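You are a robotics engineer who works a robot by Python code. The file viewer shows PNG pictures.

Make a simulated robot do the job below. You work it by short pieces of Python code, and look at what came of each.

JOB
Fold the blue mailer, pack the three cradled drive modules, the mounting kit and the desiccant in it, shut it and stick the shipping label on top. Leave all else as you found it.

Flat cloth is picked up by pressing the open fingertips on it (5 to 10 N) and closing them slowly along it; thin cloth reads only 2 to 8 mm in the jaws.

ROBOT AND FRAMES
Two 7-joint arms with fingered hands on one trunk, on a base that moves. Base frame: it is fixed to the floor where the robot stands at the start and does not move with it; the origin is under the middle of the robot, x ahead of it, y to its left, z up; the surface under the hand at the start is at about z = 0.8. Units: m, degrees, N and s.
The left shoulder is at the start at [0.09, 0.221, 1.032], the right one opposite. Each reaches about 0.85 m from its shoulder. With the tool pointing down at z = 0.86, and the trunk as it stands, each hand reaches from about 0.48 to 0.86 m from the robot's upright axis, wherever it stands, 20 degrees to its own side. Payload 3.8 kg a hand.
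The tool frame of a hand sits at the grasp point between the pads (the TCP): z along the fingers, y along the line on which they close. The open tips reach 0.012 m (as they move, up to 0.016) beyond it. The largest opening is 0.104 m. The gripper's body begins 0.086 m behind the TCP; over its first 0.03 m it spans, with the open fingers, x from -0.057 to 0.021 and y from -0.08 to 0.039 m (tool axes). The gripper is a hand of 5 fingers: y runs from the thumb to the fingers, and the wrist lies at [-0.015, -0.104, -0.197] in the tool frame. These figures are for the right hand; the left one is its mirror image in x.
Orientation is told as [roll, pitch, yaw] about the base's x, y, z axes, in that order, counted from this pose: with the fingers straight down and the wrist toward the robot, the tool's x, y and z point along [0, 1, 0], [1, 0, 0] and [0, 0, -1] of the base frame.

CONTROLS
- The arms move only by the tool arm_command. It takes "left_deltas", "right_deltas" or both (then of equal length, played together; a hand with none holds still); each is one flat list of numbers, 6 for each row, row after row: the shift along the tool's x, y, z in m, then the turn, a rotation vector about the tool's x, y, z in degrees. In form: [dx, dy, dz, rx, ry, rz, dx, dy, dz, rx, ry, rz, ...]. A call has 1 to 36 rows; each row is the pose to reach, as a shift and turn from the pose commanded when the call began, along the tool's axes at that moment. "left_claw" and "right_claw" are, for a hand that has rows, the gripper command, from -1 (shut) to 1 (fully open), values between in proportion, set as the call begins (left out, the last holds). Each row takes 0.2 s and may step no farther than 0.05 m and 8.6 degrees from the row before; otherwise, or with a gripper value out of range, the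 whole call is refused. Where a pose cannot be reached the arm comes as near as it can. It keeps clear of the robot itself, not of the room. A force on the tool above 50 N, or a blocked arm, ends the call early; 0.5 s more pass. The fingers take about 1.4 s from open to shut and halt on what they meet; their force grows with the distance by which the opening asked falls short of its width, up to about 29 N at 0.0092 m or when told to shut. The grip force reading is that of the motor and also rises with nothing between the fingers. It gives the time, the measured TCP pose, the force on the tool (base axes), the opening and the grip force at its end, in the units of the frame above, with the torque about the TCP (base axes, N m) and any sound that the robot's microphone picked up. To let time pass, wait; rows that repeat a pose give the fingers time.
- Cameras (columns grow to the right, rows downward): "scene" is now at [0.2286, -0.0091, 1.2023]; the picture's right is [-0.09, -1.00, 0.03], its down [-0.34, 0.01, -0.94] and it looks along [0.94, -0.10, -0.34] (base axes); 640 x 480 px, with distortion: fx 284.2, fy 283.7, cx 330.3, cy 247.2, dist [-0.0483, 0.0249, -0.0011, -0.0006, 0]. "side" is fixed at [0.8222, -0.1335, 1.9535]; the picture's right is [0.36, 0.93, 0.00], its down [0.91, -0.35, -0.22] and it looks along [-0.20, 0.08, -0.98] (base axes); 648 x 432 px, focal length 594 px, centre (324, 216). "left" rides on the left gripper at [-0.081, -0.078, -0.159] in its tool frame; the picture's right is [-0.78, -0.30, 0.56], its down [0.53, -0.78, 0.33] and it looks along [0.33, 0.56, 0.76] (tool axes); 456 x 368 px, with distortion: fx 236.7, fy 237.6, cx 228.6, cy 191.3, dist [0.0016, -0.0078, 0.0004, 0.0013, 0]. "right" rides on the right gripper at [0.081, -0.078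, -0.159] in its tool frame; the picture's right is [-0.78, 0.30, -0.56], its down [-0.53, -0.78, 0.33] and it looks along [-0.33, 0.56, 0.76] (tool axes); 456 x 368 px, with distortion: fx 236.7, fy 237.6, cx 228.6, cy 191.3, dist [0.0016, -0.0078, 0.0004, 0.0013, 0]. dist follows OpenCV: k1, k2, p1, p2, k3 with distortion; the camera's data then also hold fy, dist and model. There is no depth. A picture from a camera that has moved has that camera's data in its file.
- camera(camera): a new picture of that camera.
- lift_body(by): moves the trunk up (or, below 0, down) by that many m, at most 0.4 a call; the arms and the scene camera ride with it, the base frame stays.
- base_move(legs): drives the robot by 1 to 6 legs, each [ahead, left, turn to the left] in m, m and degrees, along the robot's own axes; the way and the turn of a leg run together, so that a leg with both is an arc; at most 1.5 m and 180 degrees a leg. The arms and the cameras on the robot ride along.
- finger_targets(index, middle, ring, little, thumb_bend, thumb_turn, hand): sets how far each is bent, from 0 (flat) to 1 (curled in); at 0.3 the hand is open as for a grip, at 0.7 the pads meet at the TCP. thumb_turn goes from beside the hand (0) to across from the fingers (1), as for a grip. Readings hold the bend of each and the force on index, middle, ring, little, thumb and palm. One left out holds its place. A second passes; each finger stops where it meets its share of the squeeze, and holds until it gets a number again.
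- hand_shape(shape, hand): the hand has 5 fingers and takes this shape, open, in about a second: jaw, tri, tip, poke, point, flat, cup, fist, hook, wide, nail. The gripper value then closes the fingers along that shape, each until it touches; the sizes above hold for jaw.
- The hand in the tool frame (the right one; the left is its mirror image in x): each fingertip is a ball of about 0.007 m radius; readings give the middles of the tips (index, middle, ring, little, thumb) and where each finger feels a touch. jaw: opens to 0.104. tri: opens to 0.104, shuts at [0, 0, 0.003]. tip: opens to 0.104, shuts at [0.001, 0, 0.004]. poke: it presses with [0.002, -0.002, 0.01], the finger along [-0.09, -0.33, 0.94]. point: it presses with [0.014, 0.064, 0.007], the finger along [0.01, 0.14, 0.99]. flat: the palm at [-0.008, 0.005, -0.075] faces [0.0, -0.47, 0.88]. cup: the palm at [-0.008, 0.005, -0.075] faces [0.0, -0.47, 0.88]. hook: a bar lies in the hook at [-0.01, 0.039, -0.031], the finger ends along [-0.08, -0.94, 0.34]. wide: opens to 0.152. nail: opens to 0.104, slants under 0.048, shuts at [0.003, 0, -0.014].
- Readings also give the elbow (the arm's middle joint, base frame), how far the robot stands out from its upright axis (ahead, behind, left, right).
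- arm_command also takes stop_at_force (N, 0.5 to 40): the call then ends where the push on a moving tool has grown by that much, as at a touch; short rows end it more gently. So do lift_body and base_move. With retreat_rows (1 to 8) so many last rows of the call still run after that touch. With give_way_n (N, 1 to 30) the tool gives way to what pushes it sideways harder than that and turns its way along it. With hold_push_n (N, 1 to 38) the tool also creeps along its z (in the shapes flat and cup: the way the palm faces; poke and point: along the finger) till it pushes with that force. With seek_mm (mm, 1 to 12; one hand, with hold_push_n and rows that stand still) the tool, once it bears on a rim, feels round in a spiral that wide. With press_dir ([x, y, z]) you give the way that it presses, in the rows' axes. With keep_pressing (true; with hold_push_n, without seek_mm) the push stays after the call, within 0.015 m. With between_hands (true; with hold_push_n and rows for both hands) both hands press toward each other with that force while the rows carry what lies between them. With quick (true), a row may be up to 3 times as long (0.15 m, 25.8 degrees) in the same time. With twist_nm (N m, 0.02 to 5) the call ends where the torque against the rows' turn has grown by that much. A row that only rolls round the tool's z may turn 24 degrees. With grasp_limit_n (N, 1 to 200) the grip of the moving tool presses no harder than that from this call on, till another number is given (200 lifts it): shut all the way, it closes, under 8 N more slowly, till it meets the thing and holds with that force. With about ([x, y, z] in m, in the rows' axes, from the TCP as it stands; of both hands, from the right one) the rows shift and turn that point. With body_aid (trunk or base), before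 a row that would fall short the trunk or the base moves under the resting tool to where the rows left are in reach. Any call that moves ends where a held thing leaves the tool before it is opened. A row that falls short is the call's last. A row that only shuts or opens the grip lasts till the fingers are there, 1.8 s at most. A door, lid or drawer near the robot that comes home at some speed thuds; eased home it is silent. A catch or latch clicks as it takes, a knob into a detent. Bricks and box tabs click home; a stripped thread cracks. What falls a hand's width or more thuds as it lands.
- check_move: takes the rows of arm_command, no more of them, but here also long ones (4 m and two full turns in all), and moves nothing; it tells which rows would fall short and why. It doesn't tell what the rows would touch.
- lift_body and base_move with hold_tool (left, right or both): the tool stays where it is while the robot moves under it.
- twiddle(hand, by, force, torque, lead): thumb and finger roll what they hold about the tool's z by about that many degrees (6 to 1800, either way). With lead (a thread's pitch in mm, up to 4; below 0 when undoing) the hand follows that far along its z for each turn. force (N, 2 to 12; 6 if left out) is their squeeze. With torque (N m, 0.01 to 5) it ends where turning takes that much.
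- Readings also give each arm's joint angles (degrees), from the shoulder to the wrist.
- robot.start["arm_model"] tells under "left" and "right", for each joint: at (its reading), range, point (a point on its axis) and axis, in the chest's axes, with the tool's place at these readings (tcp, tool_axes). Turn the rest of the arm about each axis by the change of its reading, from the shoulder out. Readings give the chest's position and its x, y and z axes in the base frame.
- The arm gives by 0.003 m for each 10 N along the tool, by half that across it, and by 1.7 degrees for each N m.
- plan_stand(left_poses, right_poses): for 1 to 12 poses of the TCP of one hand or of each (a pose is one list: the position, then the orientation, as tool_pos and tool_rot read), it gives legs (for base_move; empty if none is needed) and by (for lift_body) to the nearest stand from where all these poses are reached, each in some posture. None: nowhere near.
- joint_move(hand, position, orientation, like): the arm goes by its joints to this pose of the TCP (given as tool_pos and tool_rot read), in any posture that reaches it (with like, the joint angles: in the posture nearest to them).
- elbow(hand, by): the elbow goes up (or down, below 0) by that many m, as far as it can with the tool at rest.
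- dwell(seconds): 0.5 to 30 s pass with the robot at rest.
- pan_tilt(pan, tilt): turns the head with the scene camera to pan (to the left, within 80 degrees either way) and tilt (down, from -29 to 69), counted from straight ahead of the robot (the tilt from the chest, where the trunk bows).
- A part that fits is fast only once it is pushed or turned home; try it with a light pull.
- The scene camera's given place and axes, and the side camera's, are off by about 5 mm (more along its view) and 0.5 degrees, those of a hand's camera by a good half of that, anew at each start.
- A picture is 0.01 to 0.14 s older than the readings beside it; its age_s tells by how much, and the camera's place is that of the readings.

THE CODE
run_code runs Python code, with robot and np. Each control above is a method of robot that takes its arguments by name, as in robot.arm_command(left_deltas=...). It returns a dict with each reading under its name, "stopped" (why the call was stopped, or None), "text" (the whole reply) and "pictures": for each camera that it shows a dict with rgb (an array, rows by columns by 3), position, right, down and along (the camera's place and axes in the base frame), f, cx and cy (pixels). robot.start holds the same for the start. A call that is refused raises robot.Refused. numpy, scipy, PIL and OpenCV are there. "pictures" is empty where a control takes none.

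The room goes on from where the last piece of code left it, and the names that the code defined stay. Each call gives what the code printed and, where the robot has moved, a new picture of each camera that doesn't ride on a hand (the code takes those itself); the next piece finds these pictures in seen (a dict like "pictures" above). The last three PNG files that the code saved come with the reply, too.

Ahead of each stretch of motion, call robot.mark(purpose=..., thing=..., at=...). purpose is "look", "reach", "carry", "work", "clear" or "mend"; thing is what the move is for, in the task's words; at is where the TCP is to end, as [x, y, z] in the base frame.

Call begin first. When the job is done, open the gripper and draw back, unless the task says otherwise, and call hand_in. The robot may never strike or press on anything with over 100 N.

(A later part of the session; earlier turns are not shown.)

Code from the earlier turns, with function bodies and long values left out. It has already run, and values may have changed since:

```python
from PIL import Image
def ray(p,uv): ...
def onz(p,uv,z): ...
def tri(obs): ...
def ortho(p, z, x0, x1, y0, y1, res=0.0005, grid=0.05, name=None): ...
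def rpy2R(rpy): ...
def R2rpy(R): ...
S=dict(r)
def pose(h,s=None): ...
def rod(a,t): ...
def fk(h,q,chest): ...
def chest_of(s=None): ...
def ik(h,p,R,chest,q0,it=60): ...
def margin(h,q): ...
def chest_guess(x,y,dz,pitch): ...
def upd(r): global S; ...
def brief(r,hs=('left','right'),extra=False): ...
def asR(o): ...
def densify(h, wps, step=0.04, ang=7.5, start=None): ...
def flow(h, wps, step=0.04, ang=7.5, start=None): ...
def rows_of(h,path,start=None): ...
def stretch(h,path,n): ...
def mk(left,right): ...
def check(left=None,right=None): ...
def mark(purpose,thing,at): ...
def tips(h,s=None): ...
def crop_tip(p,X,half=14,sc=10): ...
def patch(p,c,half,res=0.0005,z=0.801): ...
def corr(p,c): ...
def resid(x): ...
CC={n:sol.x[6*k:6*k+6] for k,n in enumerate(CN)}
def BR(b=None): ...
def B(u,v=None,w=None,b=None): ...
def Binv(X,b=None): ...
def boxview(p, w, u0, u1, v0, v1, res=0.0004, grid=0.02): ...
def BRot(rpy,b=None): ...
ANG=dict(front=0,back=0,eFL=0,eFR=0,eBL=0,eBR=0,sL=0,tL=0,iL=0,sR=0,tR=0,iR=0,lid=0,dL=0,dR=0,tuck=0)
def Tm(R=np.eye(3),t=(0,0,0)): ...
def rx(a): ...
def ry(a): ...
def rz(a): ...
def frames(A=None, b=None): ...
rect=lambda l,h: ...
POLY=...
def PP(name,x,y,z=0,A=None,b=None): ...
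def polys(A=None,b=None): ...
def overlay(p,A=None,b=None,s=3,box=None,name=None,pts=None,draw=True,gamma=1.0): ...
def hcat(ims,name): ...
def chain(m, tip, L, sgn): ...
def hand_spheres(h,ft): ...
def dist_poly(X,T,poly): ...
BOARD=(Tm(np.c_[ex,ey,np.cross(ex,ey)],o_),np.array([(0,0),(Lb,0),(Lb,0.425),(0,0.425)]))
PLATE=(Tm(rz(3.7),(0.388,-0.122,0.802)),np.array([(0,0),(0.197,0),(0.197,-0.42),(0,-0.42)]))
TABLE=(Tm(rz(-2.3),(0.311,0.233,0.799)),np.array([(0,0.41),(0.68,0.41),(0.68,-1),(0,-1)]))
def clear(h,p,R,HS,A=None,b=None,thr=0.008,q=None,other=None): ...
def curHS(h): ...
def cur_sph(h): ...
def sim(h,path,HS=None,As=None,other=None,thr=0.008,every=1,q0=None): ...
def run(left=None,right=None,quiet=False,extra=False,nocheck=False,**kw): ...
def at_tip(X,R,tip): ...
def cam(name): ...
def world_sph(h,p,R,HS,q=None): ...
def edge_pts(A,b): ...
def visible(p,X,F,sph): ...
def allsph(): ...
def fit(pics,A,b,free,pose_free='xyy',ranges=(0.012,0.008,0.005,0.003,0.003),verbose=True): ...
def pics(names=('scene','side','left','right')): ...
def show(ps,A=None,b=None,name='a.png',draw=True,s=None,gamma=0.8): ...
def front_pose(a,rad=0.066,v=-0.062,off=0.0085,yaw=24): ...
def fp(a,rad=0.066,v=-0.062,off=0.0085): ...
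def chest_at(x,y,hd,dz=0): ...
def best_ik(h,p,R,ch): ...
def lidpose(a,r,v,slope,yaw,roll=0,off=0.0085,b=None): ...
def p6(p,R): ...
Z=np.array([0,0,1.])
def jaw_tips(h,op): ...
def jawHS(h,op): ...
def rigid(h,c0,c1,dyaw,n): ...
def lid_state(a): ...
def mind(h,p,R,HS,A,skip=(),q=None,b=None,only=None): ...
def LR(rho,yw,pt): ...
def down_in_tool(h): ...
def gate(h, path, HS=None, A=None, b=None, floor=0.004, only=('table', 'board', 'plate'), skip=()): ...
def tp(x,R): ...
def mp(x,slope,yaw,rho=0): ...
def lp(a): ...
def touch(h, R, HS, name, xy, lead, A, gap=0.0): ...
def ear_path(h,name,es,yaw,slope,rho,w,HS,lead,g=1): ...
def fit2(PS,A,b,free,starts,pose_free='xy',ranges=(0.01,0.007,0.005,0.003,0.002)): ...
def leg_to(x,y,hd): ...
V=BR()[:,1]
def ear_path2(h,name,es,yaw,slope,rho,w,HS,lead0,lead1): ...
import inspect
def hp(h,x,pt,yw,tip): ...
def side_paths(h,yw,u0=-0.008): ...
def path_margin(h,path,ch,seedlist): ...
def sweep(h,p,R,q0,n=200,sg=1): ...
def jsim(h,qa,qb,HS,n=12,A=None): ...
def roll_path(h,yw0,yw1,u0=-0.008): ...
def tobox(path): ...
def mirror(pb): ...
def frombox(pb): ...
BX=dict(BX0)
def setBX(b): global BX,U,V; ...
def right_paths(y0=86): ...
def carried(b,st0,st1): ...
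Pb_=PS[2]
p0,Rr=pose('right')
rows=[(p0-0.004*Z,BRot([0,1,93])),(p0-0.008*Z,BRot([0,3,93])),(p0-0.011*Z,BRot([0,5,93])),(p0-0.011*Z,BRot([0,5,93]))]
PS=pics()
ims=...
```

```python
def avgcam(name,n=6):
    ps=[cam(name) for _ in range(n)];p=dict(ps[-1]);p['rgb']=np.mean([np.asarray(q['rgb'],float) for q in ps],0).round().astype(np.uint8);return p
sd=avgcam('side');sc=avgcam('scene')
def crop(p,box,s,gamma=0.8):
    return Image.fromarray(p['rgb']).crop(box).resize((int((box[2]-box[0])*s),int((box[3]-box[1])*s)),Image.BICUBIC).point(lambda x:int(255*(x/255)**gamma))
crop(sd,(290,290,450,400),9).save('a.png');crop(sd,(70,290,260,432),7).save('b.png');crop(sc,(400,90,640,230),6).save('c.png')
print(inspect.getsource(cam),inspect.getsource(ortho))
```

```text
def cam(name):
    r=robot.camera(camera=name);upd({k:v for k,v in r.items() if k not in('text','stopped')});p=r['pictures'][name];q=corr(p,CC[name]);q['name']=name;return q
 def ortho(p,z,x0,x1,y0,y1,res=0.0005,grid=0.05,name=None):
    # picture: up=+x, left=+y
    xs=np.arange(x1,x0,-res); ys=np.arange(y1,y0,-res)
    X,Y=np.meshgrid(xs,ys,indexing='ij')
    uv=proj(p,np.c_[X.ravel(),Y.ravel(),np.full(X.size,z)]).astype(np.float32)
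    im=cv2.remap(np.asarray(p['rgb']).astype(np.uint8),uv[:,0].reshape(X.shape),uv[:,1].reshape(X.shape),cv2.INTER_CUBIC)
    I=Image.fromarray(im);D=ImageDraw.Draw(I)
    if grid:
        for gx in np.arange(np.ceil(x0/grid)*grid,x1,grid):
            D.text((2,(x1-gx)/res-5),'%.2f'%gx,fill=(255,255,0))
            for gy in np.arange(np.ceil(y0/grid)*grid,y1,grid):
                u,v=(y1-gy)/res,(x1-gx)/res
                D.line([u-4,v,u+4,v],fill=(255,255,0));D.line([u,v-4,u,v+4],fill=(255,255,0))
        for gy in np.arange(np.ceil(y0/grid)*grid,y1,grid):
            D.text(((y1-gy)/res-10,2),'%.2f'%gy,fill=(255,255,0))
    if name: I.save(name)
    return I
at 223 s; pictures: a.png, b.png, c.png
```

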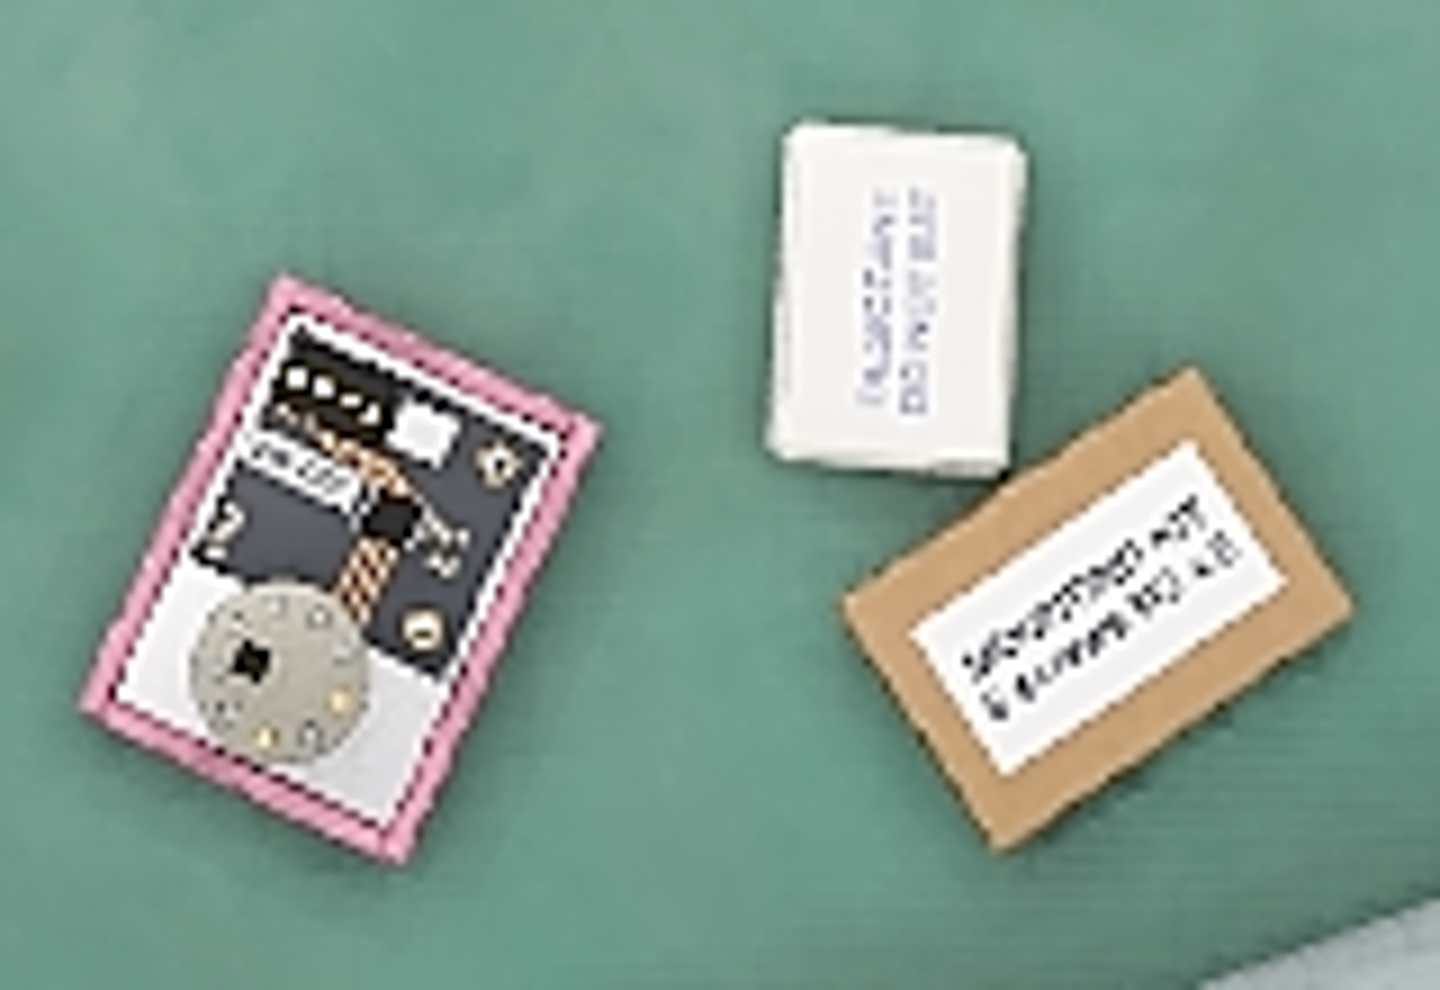

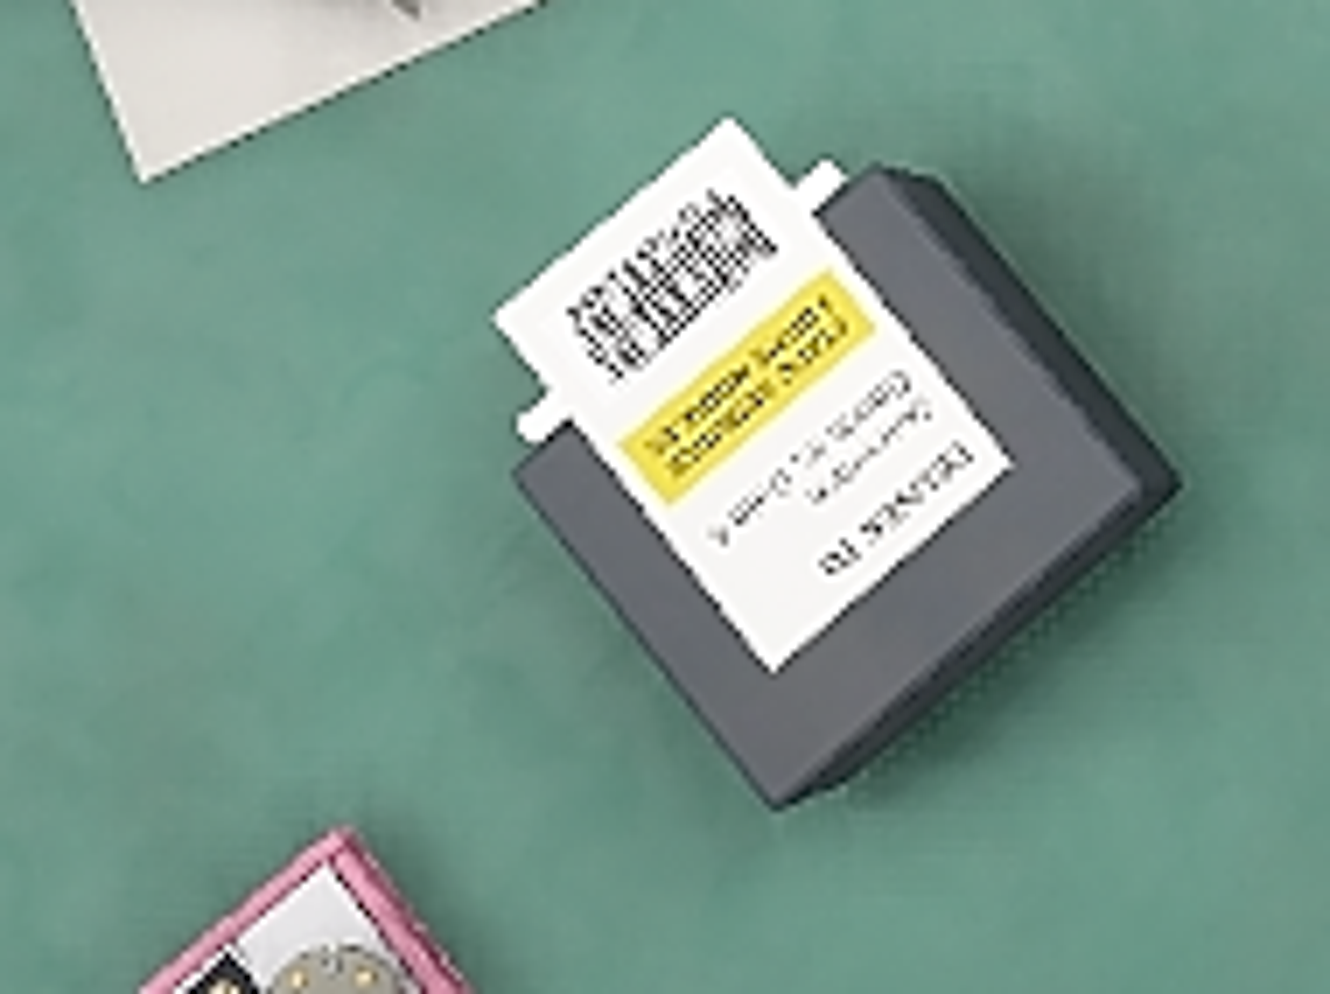

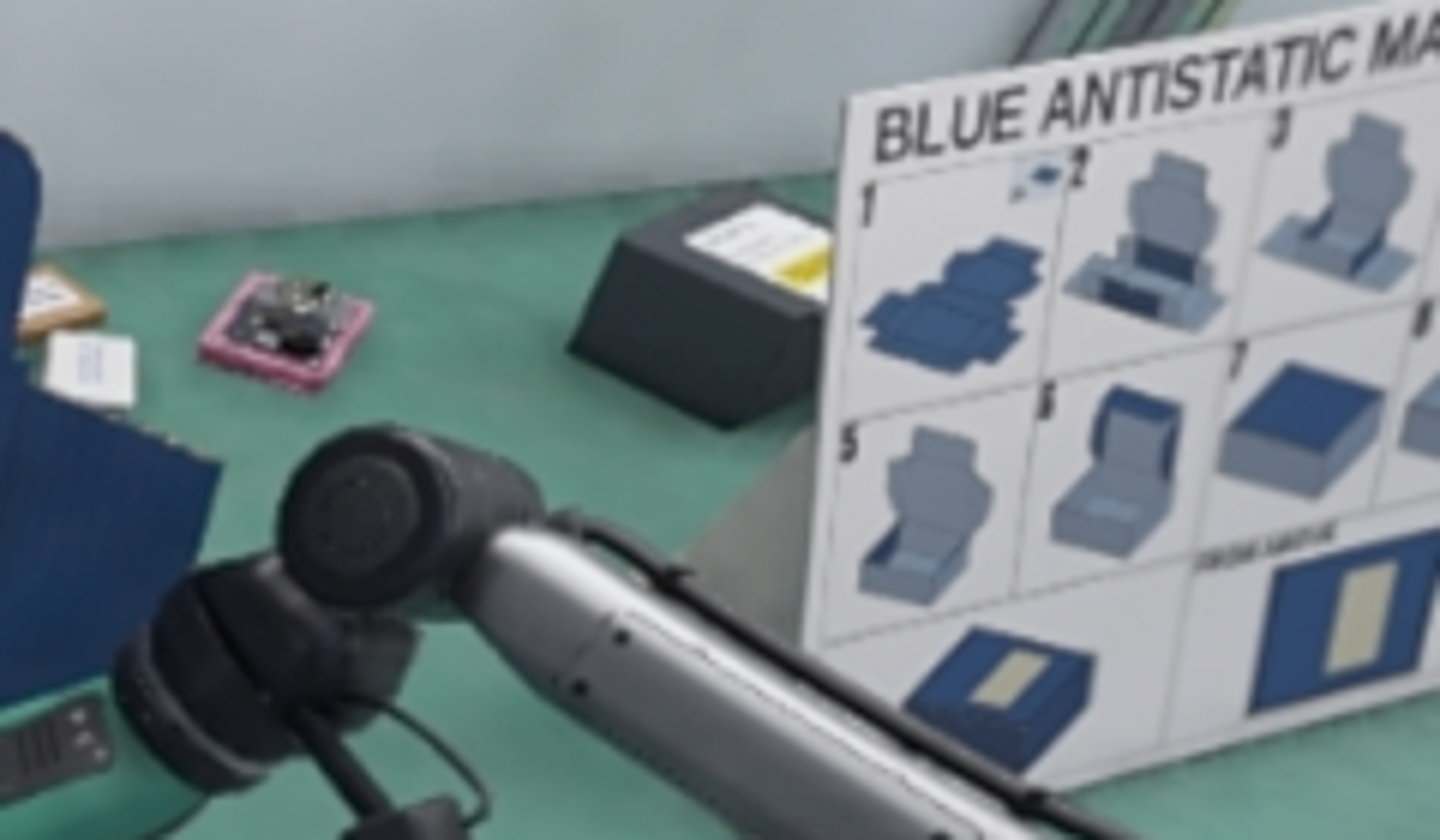

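```python
def px(o,s,X,Y): return (o[0]+X/s-0.5,o[1]+Y/s-0.5)
a_=lambda X,Y:px((290,290),9,X,Y);b_=lambda X,Y:px((70,290),7,X,Y);c_=lambda X,Y:px((400,90),6,X,Y)
for nm,s1,s2 in[('B nl',a_(603,426),c_(199,340)),('B nr',a_(281,270),c_(322,372)),('B fr',a_(80,708),c_(377,305)),('B fl',a_(402,868),c_(250,272)),('kit r',a_(840,602),c_(106,300)),('kit far',a_(999,854),c_(50,263)),('des nr',a_(790,120),c_(136,404)),('des fr',a_(768,455),c_(134,338)),('des fl',a_(1005,480),c_(50,333)),('lab fl',b_(1014,464),c_(685,240)),('lab fr',b_(773,674),c_(760,203)),('disp top fl',b_(1142,490),c_(618,240)),('disp top fr',b_(777,808),c_(750,185)),('disp top nl',b_(877,165),c_(795,320)),('disp bot fl',b_(1184,484),c_(568,350)),('disp bot nl',b_(930,180),c_(727,430))]:
    print(nm,tri([(sd,s1),(sc,s2)]))
def rect(p,pts,z):
    X=np.array([onz(p,q,z).ravel() for q in pts]);c=X.mean(0);e=[X[(i+1)%4]-X[i] for i in range(4)]
    a=(e[0]-e[2])/2;b=(e[1]-e[3])/2
    print('c',c.round(4),'sides %.4f %.4f'%(np.linalg.norm(a),np.linalg.norm(b)),'dirs %.1f %.1f'%(np.degrees(np.arctan2(a[1],a[0])),np.degrees(np.arctan2(b[1],b[0]))));return X
rect(sd,[a_(281,270),a_(603,426),a_(402,868),a_(80,708)],0.82)
rect(sd,[a_(1193,366),a_(1357,605),a_(999,854),a_(840,602)],0.815)
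rect(sd,[a_(790,120),a_(1028,142),a_(1005,480),a_(768,455)],0.806)
print(rect(sd,[b_(729,115),b_(493,318),b_(773,674),b_(1014,464)],0.88))
hcat([crop(sd,(608,215,648,290),10),crop(sc,(220,135,280,190),12)],'a.png')
```

```text
B nl (array([ 0.8299, -0.069 ,  0.8146]), [0.00022213275271028822, 0.00022213275271024894])
B nr (array([ 0.7767, -0.1191,  0.8172]), [0.0015902206053926378, 0.0015902206053927217])
B fr (array([ 0.8431, -0.1918,  0.8144]), [0.0010601181136554961, 0.001060118113655454])
B fl (array([ 0.898 , -0.1398,  0.8134]), [0.001032368740317556, 0.0010323687403174253])
kit r (array([ 0.8814, -0.0355,  0.8164]), [0.0016072811254310793, 0.0016072811254311222])
kit far (array([ 0.9394, -0.0248,  0.8124]), [0.00046015150898018103, 0.00046015150898018884])
des nr (array([ 0.7849, -0.0084,  0.8083]), [0.00022347578241507896, 0.00022347578241536955])
des fr (array([ 0.8481, -0.0384,  0.8098]), [0.000720841710780368, 0.0007208417107805519])
des fl (array([0.8703, 0.0055, 0.8069]), [0.00021559327715620416, 0.00021559327715631613])
lab fl (array([ 0.7693, -0.3186,  0.876 ]), [0.00011138521223344469, 0.00011138521223325504])
lab fr (array([ 0.7966, -0.3903,  0.8764]), [0.000863102303013094, 0.0008631023030127882])
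disp top fl (array([ 0.7869, -0.2913,  0.8706]), [0.00014973507308296537, 0.0001497350730829145])
disp top fr (array([ 0.8249, -0.4029,  0.873 ]), [0.002772664624317464, 0.002772664624317649])
disp top nl (array([ 0.6862, -0.3275,  0.8711]), [0.0006861879179531963, 0.0006861879179532746])
disp bot fl (array([ 0.787 , -0.2906,  0.8029]), [0.00046622370566779274, 0.000466223705667904])
disp bot nl (array([ 0.6877, -0.3266,  0.8042]), [0.0018465709083500923, 0.0018465709083500192])
c [ 0.8366 -0.1303  0.82  ] sides 0.0736 0.0978 dirs 43.3 -46.3
c [0.9005 0.0128 0.815 ] sides 0.0588 0.0896 dirs 11.7 -78.1
c [ 0.8277 -0.0009  0.806 ] sides 0.0503 0.0703 dirs 63.3 -26.3
c [ 0.7288 -0.3736  0.88  ] sides 0.0766 0.1150 dirs -69.6 20.0
[[ 0.6612 -0.3576  0.88  ]
 [ 0.6882 -0.429   0.88  ]
 [ 0.7961 -0.3901  0.88  ]
 [ 0.7696 -0.3179  0.88  ]]
at 223 s; pictures: a.png
```

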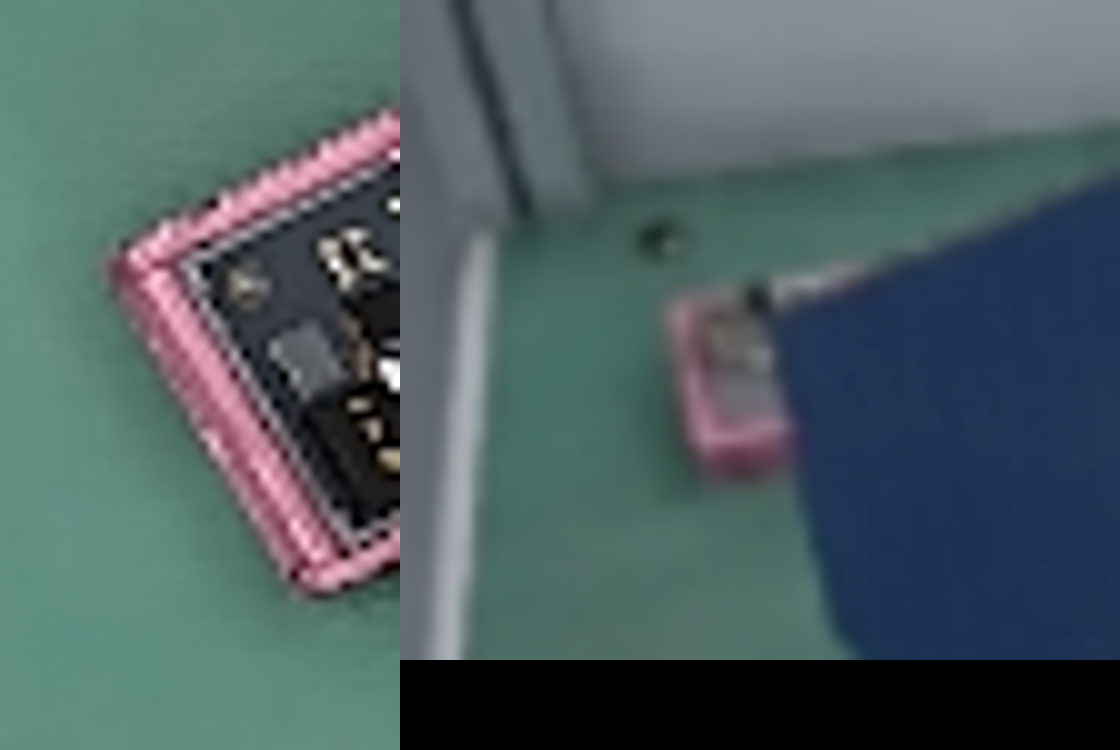

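```python
print(robot.start['stands out'],robot.start['chest position'],robot.start['chest axes'],robot.start['trunk travel left (down, up)'])
P0=robot.start['pictures']
hcat([crop(P0['scene'],(0,0,640,480),1.5,0.7)],'a.png')
hcat([crop(P0['side'],(150,0,500,120),4,0.6)],'b.png')
crop(sc,(180,250,640,480),3.2,0.7).save('c.png')
```

```text
[0.63, 0.316, 0.44, 0.561] [0.0532, -0.0002, 1.044] [[0.9593, 0.0, -0.2825], [0.0, 1.0, 0.0], [0.2825, 0.0, 0.9593]] [-0.125, 0.331]
at 223 s; pictures: a.png, b.png, c.png
```

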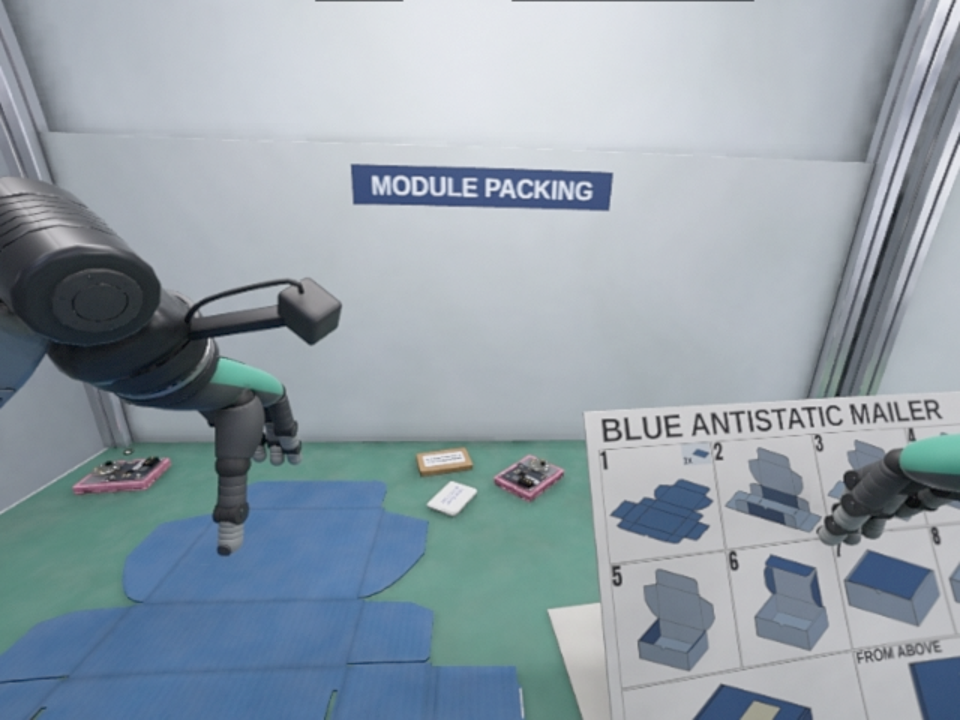

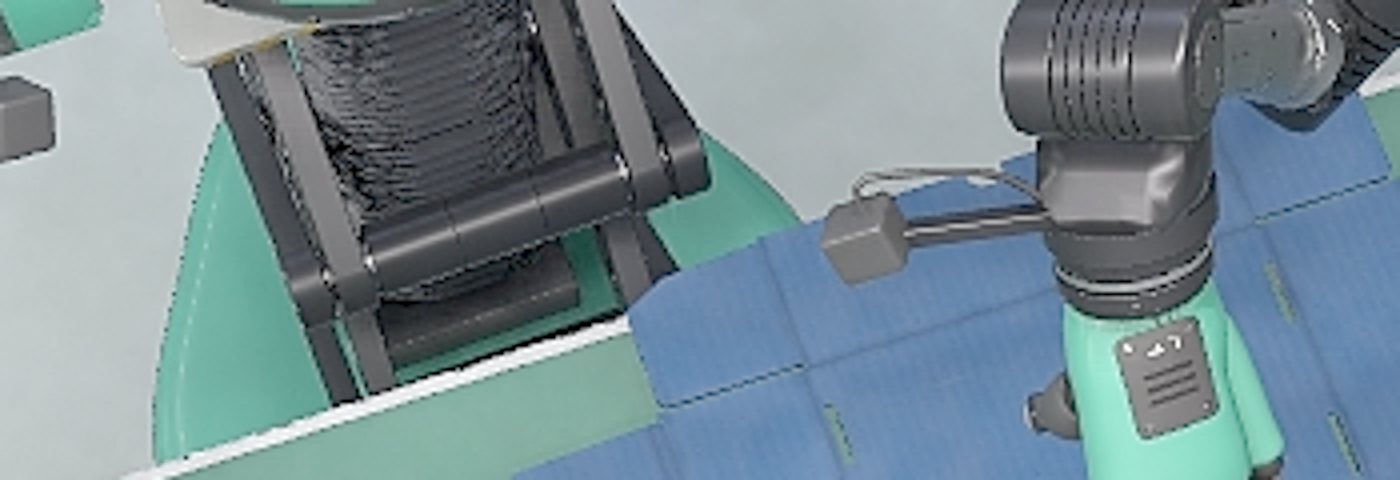

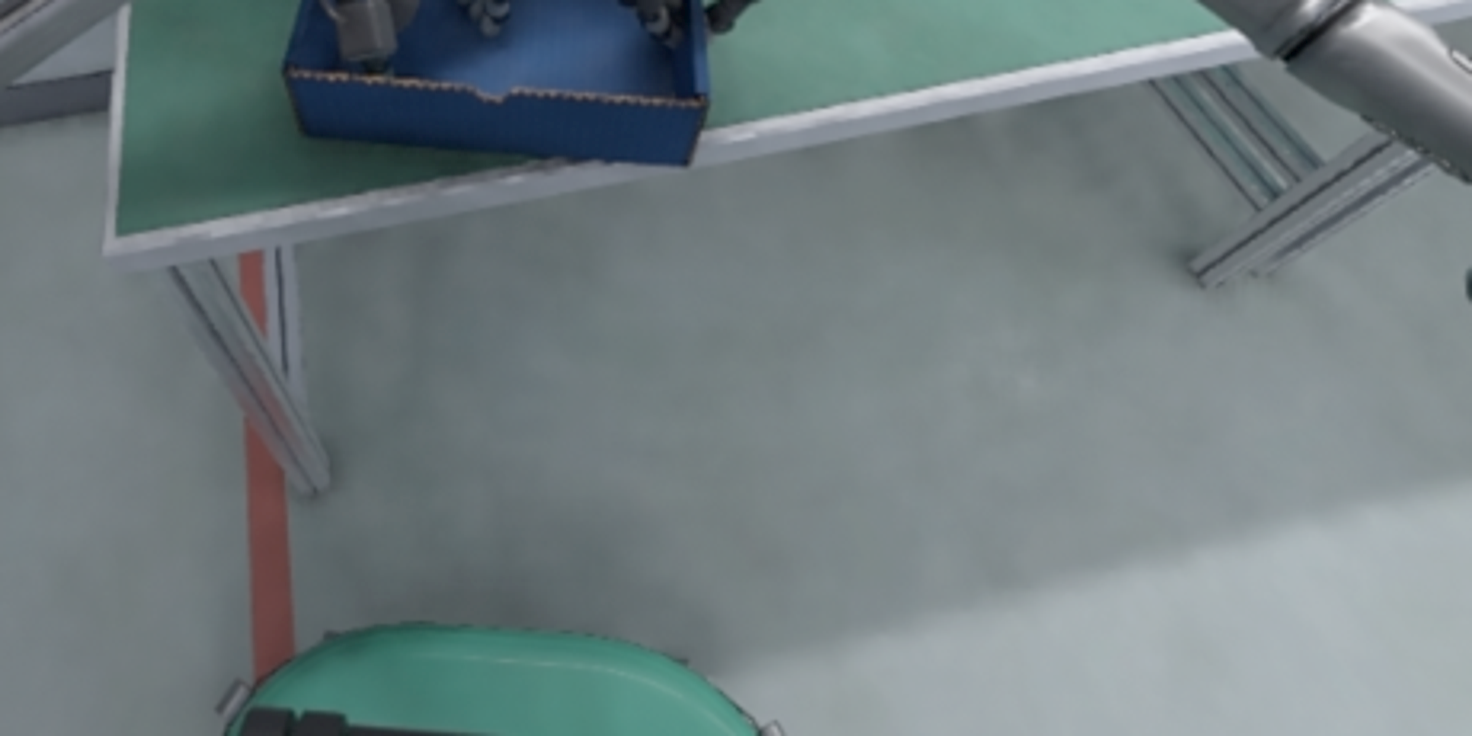

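```python
def onplane(p,uv,X0,n):
    v=ray(p,uv)[0];t=(np.array(X0)-p['position'])@n/(v@n);return p['position']+t*v
def inbase(X,st): return rz(-st[2])@(np.array(X).ravel()-[st[0],st[1],0])
st=(-0.0487,0.2987,-15.7);n=rz(st[2])[:,1]
print('knee +0.15',inbase(onplane(sd,(361,27),[st[0],st[1],0],n),st).round(3))
print('knee start',onplane(sd,(275,52),[0,0,0],np.array([0,1.,0])).round(3))
print('estop',inbase(onz(sd,(399,47),0.3),st).round(3))
for uv in[(268,70),(275,86),(271,40),(278,20),(290,0),(437,36),(425,10)]:print(uv,inbase(onz(sd,uv,0.2),st).round(3))
stn=S['robot x, y, heading']
cc=lambda X,Y:px((180,250),3.2,X,Y)
for XY in[(420,622),(520,628),(620,640),(340,632),(250,690),(760,725)]:print(XY,inbase(onz(sc,cc(*XY),0.25),stn).round(3))
print('wheel',inbase(onz(sc,cc(230,698),0.1),stn).round(3),inbase(onz(sc,cc(772,728),0.1),stn).round(3))
print('left leg',onz(sc,cc(312,492),0).round(3),onz(sc,cc(330,475),0).round(3),'right leg',onz(sc,cc(1205,287),0).round(3),onz(sc,cc(1188,266),0).round(3))
print('edge',onz(sc,cc(112,240),0.8).round(3),onz(sc,cc(1240,32),0.8).round(3))
p0s=corr(P0['scene'],CC['scene'])
crop(P0['scene'],(40,290,125,340),14).save('a.png')
print('A',[onz(sd,uv,0.815).round(4) for uv in[px((608,215),10,118,258),px((608,215),10,312,592),px((608,215),10,400,108)]])
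print('C',[onz(sd,b_(*XY),0.815).round(4) for XY in[(340,828),(140,990),(470,990)]])
```

```text
knee +0.15 [0.131 0.    0.497]
knee start [0.171 0.    0.703]
estop [0.097 0.132 0.3  ]
(268, 70) [ 0.085 -0.274  0.2  ]
(275, 86) [ 0.142 -0.256  0.2  ]
(271, 40) [-0.018 -0.257  0.2  ]
(278, 20) [-0.087 -0.229  0.2  ]
(290, 0) [-0.155 -0.184  0.2  ]
(437, 36) [0.018 0.278 0.2  ]
(425, 10) [-0.078  0.252  0.2  ]
(420, 622) [0.231 0.088 0.25 ]
(520, 628) [ 0.232 -0.011  0.25 ]
(620, 640) [ 0.228 -0.11   0.25 ]
(340, 632) [0.218 0.166 0.25 ]
(250, 690) [0.166 0.244 0.25 ]
(760, 725) [ 0.169 -0.238  0.25 ]
wheel [0.163 0.297 0.1  ] [ 0.173 -0.285  0.1  ]
left leg [[0.354 0.652 0.   ]] [[0.369 0.626 0.   ]] right leg [[ 0.306 -0.701  0.   ]] [[ 0.341 -0.7    0.   ]]
edge [[0.33  0.657 0.8  ]] [[ 0.299 -0.157  0.8  ]]
A [array([[0.843 , 0.4753, 0.815 ]]), array([[0.9146, 0.4802, 0.815 ]]), array([[0.8362, 0.5403, 0.815 ]])]
C [array([[ 0.7907, -0.5233,  0.815 ]]), array([[ 0.8106, -0.5833,  0.815 ]]), array([[ 0.8414, -0.5036,  0.815 ]])]
at 223 s; pictures: a.png
```

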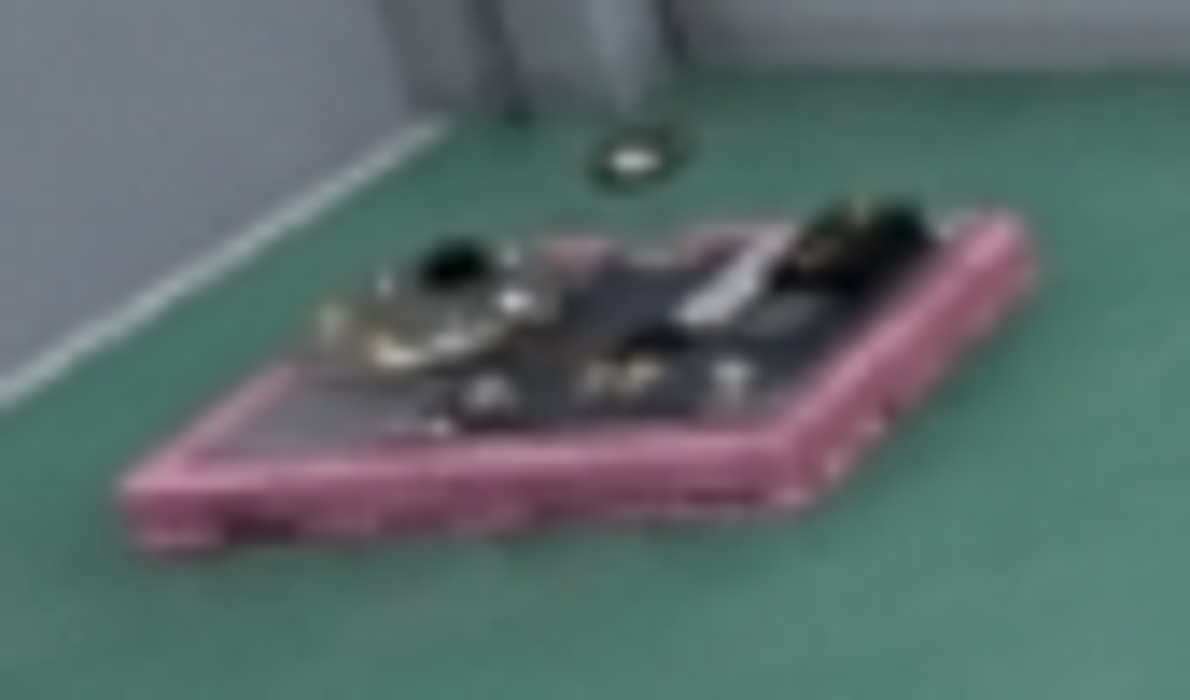

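```python
def tobase(p,st):
    q=dict(p);Rz=rz(-st[2]);q['position']=Rz@(np.array(p['position'])-[st[0],st[1],0])
    for k in('right','down','along'):q[k]=Rz@np.array(p[k])
    return q
print(tri([(tobase(sd,st),(408,31)),(tobase(sc,stn),cc(248,712))]))
print(tri([(tobase(sd,st),(388,34)),(tobase(sc,stn),cc(345,718))]))
crop(sd,(310,0,500,70),7,0.6).save('a.png');crop(sc,(230,430,450,480),6,0.6).save('b.png')
print(robot.plan_stand(left_poses=[[0.8746,0.5266,0.811,0,0,4.5]])['text'][:600])
print(robot.plan_stand(right_poses=[[0.842,-0.557,0.811,0,0,19.5]])['text'][:600])
```

```text
(array([0.1452, 0.1588, 0.4869]), [0.03144481357257746, 0.03144481357257744])
(array([0.1447, 0.0978, 0.4717]), [0.023188021250926987, 0.023188021250926994])
legs: [[0.225, -0.075, 0.0]]
by: -0.2
legs: [[0.45, -0.825, 0.0], [0.0, 0.0, 30.0]]
by: -0.2
at 223 s; pictures: scene, side, a.png, b.png
```

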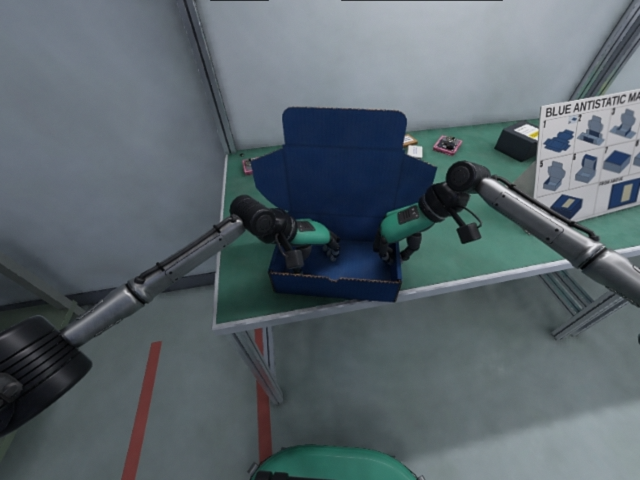

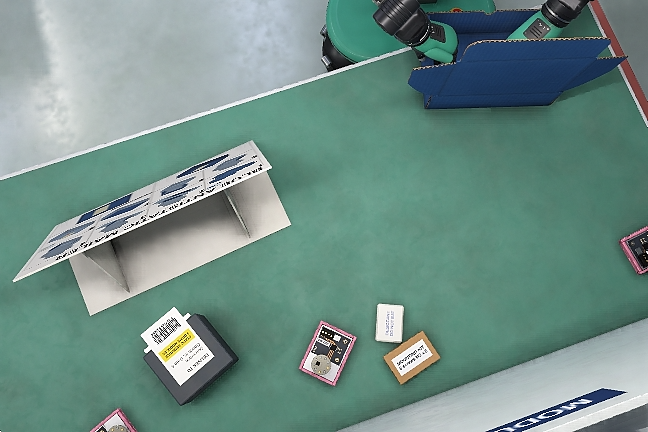

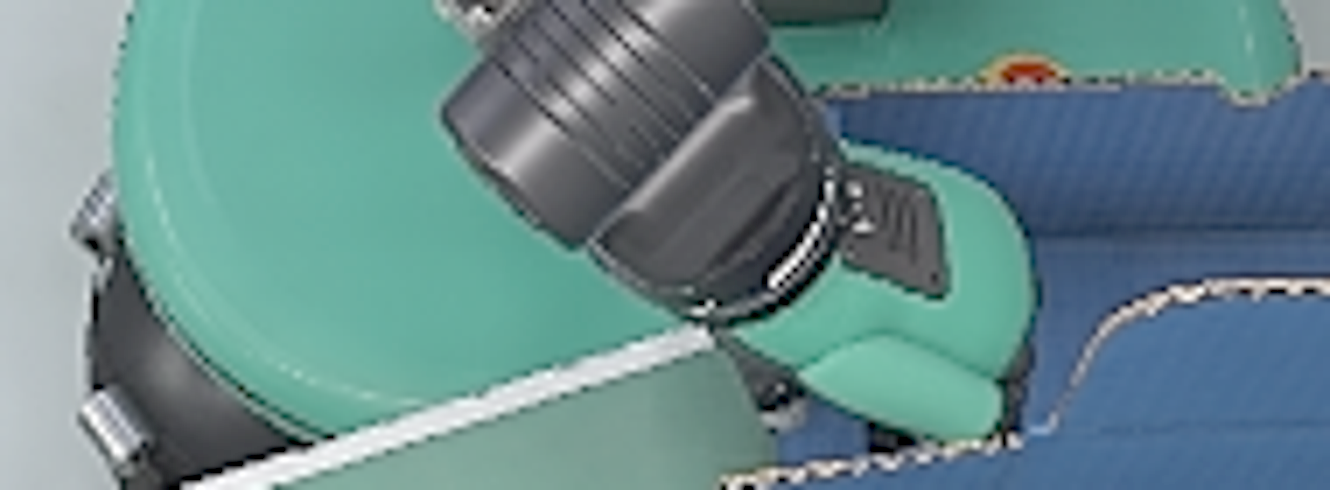

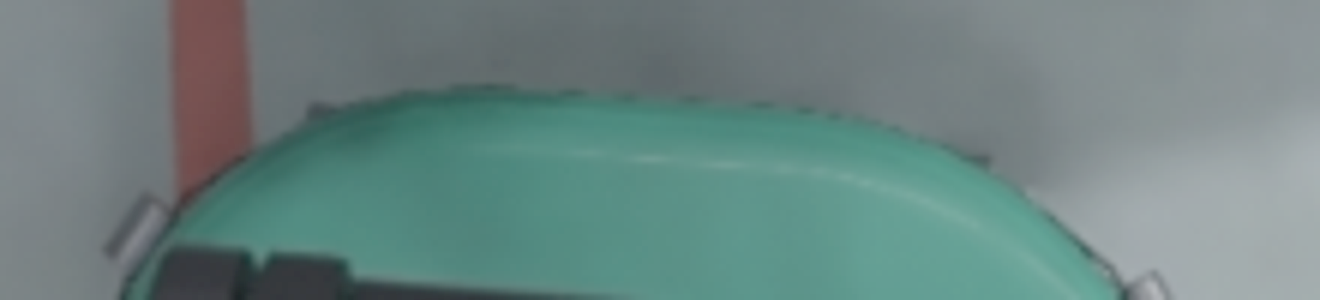

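```python
def chest_at(x,y,hd,lift=0.155):
    t=lift/0.155;return np.array([x,y,0])+rz(hd)@np.array([0.053-0.061*t,0,1.044+0.159*t]),rz(hd)@ry(16.4-11.3*t)
def arm_sph(h,q,ch):
    _,_,pts,axs=fk(h,q,ch);sh,el,W=pts[1],pts[3],pts[5];t1=np.linspace(0.15,1,8);t2=np.linspace(0.15,0.9,6)
    X=np.vstack([W+(el-W)*t1[:,None],el+(sh-el)*t2[:,None],W+axs[5]*0.035,W-axs[5]*0.035,el+axs[3]*0.03,el-axs[3]*0.03])
    return X,np.r_[0.036+0.018*t1,[0.06]*6,0.038,0.038,0.058,0.058],np.array(['forearm']*8+['upper']*6+['wrist']*2+['elbow']*2)
EXTRA={}
def clear2(h,p,R,HS,q,ch,A=None,b=None,thr=0.02,other=None,skip=()):
    X,r,t=arm_sph(h,q,ch);X=np.vstack([X,p+HS[0]@R.T]);r=np.r_[r,HS[1]];t=np.r_[t,HS[2]];F=frames(A,b);o={}
    for k,(T,pl) in {**{k:(F[k],POLY[k]) for k in POLY},'board':BOARD,'plate':PLATE,'table':TABLE,'wall':WALL,**EXTRA}.items():
        if k in skip: continue
        d=dist_poly(X,T,pl)-r;i=d.argmin()
        if d[i]<thr+(0.03 if k in('board','wall') else 0):o[k]=(t[i],d[i])
    if other is not None:
        d=np.linalg.norm(X[:,None]-other[0][None],axis=2)-r[:,None]-other[1][None];i,j=np.unravel_index(d.argmin(),d.shape)
        if d.min()<0.04:o['OTHER_'+other[2][j]]=(t[i],d.min())
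    return o
def sim2(h,path,HS=None,ch=None,q0=None,As=None,bs=None,thr=0.02,other=None,skip=(),allrows=False):
    HS=HS or curHS(h);q=q0 if q0 is not None else S[h+'_joint angles'];worst=9
    for i,(p,R) in enumerate(path):
        c=ch[i] if isinstance(ch,list) else (ch or chest_of())
        q,e=ik(h,p,R,c,q);m=margin(h,q)
        o=clear2(h,p,R,HS,q,c,As[i] if isinstance(As,list) else As,bs[i] if isinstance(bs,list) else bs,thr,other[i] if isinstance(other,list) else other,skip)
        for v in o.values():worst=min(worst,v[1])
        if o or e>1e-3 or m.min()<8 or i==len(path)-1 or allrows: print(h[0],i,p.round(3),'e%.0f j%d:%.0f'%(e*1000,m.argmin()+1,m.min()),'el',fk(h,q,c)[2][3].round(2),' '.join('%s-%s:%.0f'%(v[0],k,1000*v[1]) for k,v in o.items()))
    return q,worst
def full_sph(h,p=None,R=None,HS=None,q=None,ch=None):
    if p is None:p,R=pose(h)
    HS=HS or curHS(h);X,r,t=arm_sph(h,S[h+'_joint angles'] if q is None else q,ch or chest_of());return np.vstack([X,p+HS[0]@R.T]),np.r_[r,HS[1]],np.r_[t,HS[2]]
print('rear wall',[onz(sd,uv,0.8).round(3) for uv in[(400,409),(640,322)]])
Tw=np.eye(4);Tw[:3,:3]=rz(2.3)@np.array([[0,0,1],[1,0,0],[0,1,0.]]);Tw[:3,3]=[0.985,0,0.8];WALL=(Tw,np.array([[-0.8,0],[0.68,0],[0.68,0.8],[-0.8,0.8]]))
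PS=pics();A1,b1=fit(PS,ANG,BX,['back','front'],'xy');setBX(b1)
P1={'c':np.array([0.50,0.25,0.801]),'yaw':-25.}
n=9;ts=np.r_[0,0,0.03,0.15,0.35,0.58,0.8,0.95,1]
bs=[{'c':BX['c']*(1-t)+P1['c']*t,'yaw':BX['yaw']*(1-t)+P1['yaw']*t} for t in ts]
pr,Rr=pose('right');xr=Binv(pr)+[0,0,0.005]
Rp=[(B(xr,b=b),BR(b)@rpy2R([0,pt,93])) for b,pt in zip(bs,[3,1,0,0,0,0,0,0,0])]
pl,Rl=pose('left');PreA=(np.array([0.47,0.58,0.95]),rpy2R([0,0,-12]))
Lp=flow('left',[(pl+0.07*Z,Rl),(pl+0.125*Z+[-0.005,0.03,0],rpy2R([0,0,-55])),PreA],step=0.036,ang=8);print(len(Lp))
Lp=stretch('left',Lp,max(n,len(Lp)));Rp=stretch('right',Rp,len(Lp)) if len(Lp)>n else Rp;bs=bs+[bs[-1]]*(len(Lp)-n)
ql,_=sim2('left',[(p-0.017*Z,R) for p,R in Lp],bs=bs,skip=('base','table'));qr,_=sim2('right',Rp,bs=bs,skip=('sR','tR','iR','eBR','eFR'))
S1=(0.075,0.25,-12)
chs=[chest_at(*(np.array(S['robot x, y, heading'])*(1-t)+np.array([-0.02,0.27,-12])*t)) for t in(0.3,0.6,1)]+[chest_at(0.03,0.26,-12),chest_at(*S1),chest_at(*S1,0.11),chest_at(*S1,0.07)]
ql,_=sim2('left',[PreA]*7,ch=chs,q0=ql,bs=P1,allrows=True);qr,_=sim2('right',[Rp[-1]]*7,ch=chs,q0=qr,bs=P1,skip=('sR','tR','iR','eBR','eFR'),allrows=True)
GA=(np.array([0.8746,0.5266,0.812]),rpy2R([0,0,4.5]))
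pa=flow('left',[([0.7,0.57,0.91],rpy2R([0,0,0])),(GA[0]+0.06*Z,GA[1]),GA],start=PreA)
sim2('left',pa,jawHS('left',0.104),ch=chs[-1],q0=ql,bs=P1,skip=('table',),thr=0.04)
```

```text
rear wall [array([[ 0.981, -0.042,  0.8  ]]), array([[0.999, 0.448, 0.8  ]])]
c [0.4141 0.3824 0.801 ] yaw -19.18 tilt [0. 0. 0.] {'back': 84.4, 'front': 89.3} n [294, 279, 127, 166] med 0.51
10
l 9 [0.47  0.58  0.933] e0 j4:30 el [0.19 0.88 1.04] 
r 9 [0.44  0.139 0.852] e0 j4:13 el [0.11 0.15 1.11] 
l 0 [0.47 0.58 0.95] e0 j4:23 el [0.17 0.87 1.08] 
l 1 [0.47 0.58 0.95] e0 j4:20 el [0.14 0.85 1.17] 
l 2 [0.47 0.58 0.95] e0 j4:20 el [0.12 0.74 1.31] 
l 3 [0.47 0.58 0.95] e0 j4:12 el [0.13 0.72 1.35] 
l 4 [0.47 0.58 0.95] e0 j4:5 el [0.14 0.7  1.37] 
l 5 [0.47 0.58 0.95] e0 j4:2 el [0.12 0.66 1.35] 
l 6 [0.47 0.58 0.95] e2 j2:1 el [0.08 0.66 1.28] 
r 0 [0.44  0.139 0.852] e0 j6:42 el [0.09 0.03 1.07] 
r 1 [0.44  0.139 0.852] e0 j6:48 el [ 0.1  -0.05  1.06] 
r 2 [0.44  0.139 0.852] e0 j4:52 el [ 0.14 -0.14  1.05] 
r 3 [0.44  0.139 0.852] e0 j4:40 el [ 0.16 -0.17  1.05] 
r 4 [0.44  0.139 0.852] e0 j4:29 el [ 0.18 -0.19  1.05] 
r 5 [0.44  0.139 0.852] e0 j4:22 el [ 0.19 -0.21  1.01] 
r 6 [0.44  0.139 0.852] e0 j4:16 el [ 0.21 -0.21  0.98] 
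l 0 [0.507 0.58  0.944] e0 j2:5 el [0.12 0.67 1.3 ] 
l 9 [0.832 0.54  0.892] e0 j2:9 el [0.42 0.59 1.21] index2-wall:59
l 10 [0.866 0.529 0.882] e0 j2:4 el [0.45 0.57 1.17] index2-wall:25
l 11 [0.875 0.527 0.849] e0 j2:2 el [0.46 0.55 1.15] index2-wall:17
l 12 [0.875 0.527 0.812] e7 j1:1 el [0.46 0.55 1.14] index2-wall:17
at 223 s; pictures: none, as the robot has not moved
```

```python
Tw[:3,:3]=rz(-2.2)@np.array([[0,0,1],[1,0,0],[0,1,0.]]);Tw[:3,3]=[0.982,0,0.8];WALL=(Tw,WALL[1])
PreA=(np.array([0.585,0.61,0.93]),rpy2R([0,0,-12]))
Lp=flow('left',[(pl+0.07*Z,Rl),(pl+0.125*Z+[-0.003,0.035,0],rpy2R([0,0,-58])),([0.46,0.56,0.95],rpy2R([0,0,-35])),PreA],step=0.04,ang=8);n=len(Lp);print(n)
ts=np.interp(np.arange(n),[0,1,2,3,n-3,n-2,n-1],[0,0,0.03,0.13,0.9,0.98,1])
bs=[{'c':BX['c']*(1-t)+P1['c']*t,'yaw':BX['yaw']*(1-t)+P1['yaw']*t} for t in ts]
Rp=[(B(xr,b=b),BR(b)@rpy2R([0,pt,93])) for b,pt in zip(bs,[3,1]+[0]*n)]
ql,_=sim2('left',[(p-0.017*Z,R) for p,R in Lp],bs=bs,skip=('base','table'),thr=0.03);qr,_=sim2('right',Rp,bs=bs,skip=('sR','tR','iR','eBR','eFR'))
ql,_=sim2('left',[PreA]*7,ch=chs,q0=ql,bs=P1,allrows=True)
pa=flow('left',[([0.74,0.57,0.90],rpy2R([0,0,0])),(GA[0]+0.06*Z,GA[1]),GA],start=PreA)
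sim2('left',pa,jawHS('left',0.104),ch=chs[-1],q0=ql,bs=P1,skip=('table',),thr=0.04)
r=check(left=Lp,right=Rp)
```

```text
10
l 0 [0.423 0.43  0.836] e0 j4:49 el [0.21 0.81 1.01] little2-back:26 thumb1-eFL:26 thumb1-sL:28 thumb1-tL:21 thumb1-iL:21 little2-lid:28
l 1 [0.422 0.431 0.876] e0 j4:45 el [0.22 0.81 1.02] thumb2-eFL:30 thumb2-tL:25 thumb2-iL:25 little2-lid:29
l 2 [0.42 0.45 0.91] e0 j4:39 el [0.22 0.82 1.03] thumb3-tL:27 thumb3-iL:27
l 9 [0.585 0.61  0.913] e0 j6:44 el [0.23 0.84 1.05] 
r 9 [0.44  0.139 0.852] e0 j4:13 el [0.11 0.15 1.11] 
l 0 [0.585 0.61  0.93 ] e0 j6:46 el [0.21 0.82 1.07] 
l 1 [0.585 0.61  0.93 ] e0 j4:49 el [0.19 0.79 1.09] 
l 2 [0.585 0.61  0.93 ] e0 j4:50 el [0.17 0.74 1.13] 
l 3 [0.585 0.61  0.93 ] e0 j4:39 el [0.19 0.75 1.24] 
l 4 [0.585 0.61  0.93 ] e0 j4:30 el [0.22 0.72 1.31] 
l 5 [0.585 0.61  0.93 ] e0 j2:23 el [0.21 0.71 1.3 ] 
l 6 [0.585 0.61  0.93 ] e0 j2:19 el [0.19 0.7  1.27] 
l 7 [0.865 0.53  0.881] e0 j2:5 el [0.45 0.57 1.17] index2-wall:65
l 8 [0.875 0.527 0.849] e0 j2:2 el [0.46 0.55 1.15] index2-wall:55
l 9 [0.875 0.527 0.812] e7 j1:1 el [0.46 0.55 1.14] index2-wall:55
10 rows: every row is in reach
left fingertips at the last pose, as now bent (base frame): [[0.624, 0.597, 0.908], [0.629, 0.614, 0.909], [0.631, 0.629, 0.911], [0.637, 0.644, 0.925], [0.541, 0.622, 0.911]]
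right fingertips at the last pose, as now bent (base frame): [[0.442, 0.148, 0.843], [0.454, 0.145, 0.843], [0.469, 0.139, 0.847], [0.483, 0.131, 0.858], [0.437, 0.131, 0.845]]
at 223 s; pictures: scene, side
```

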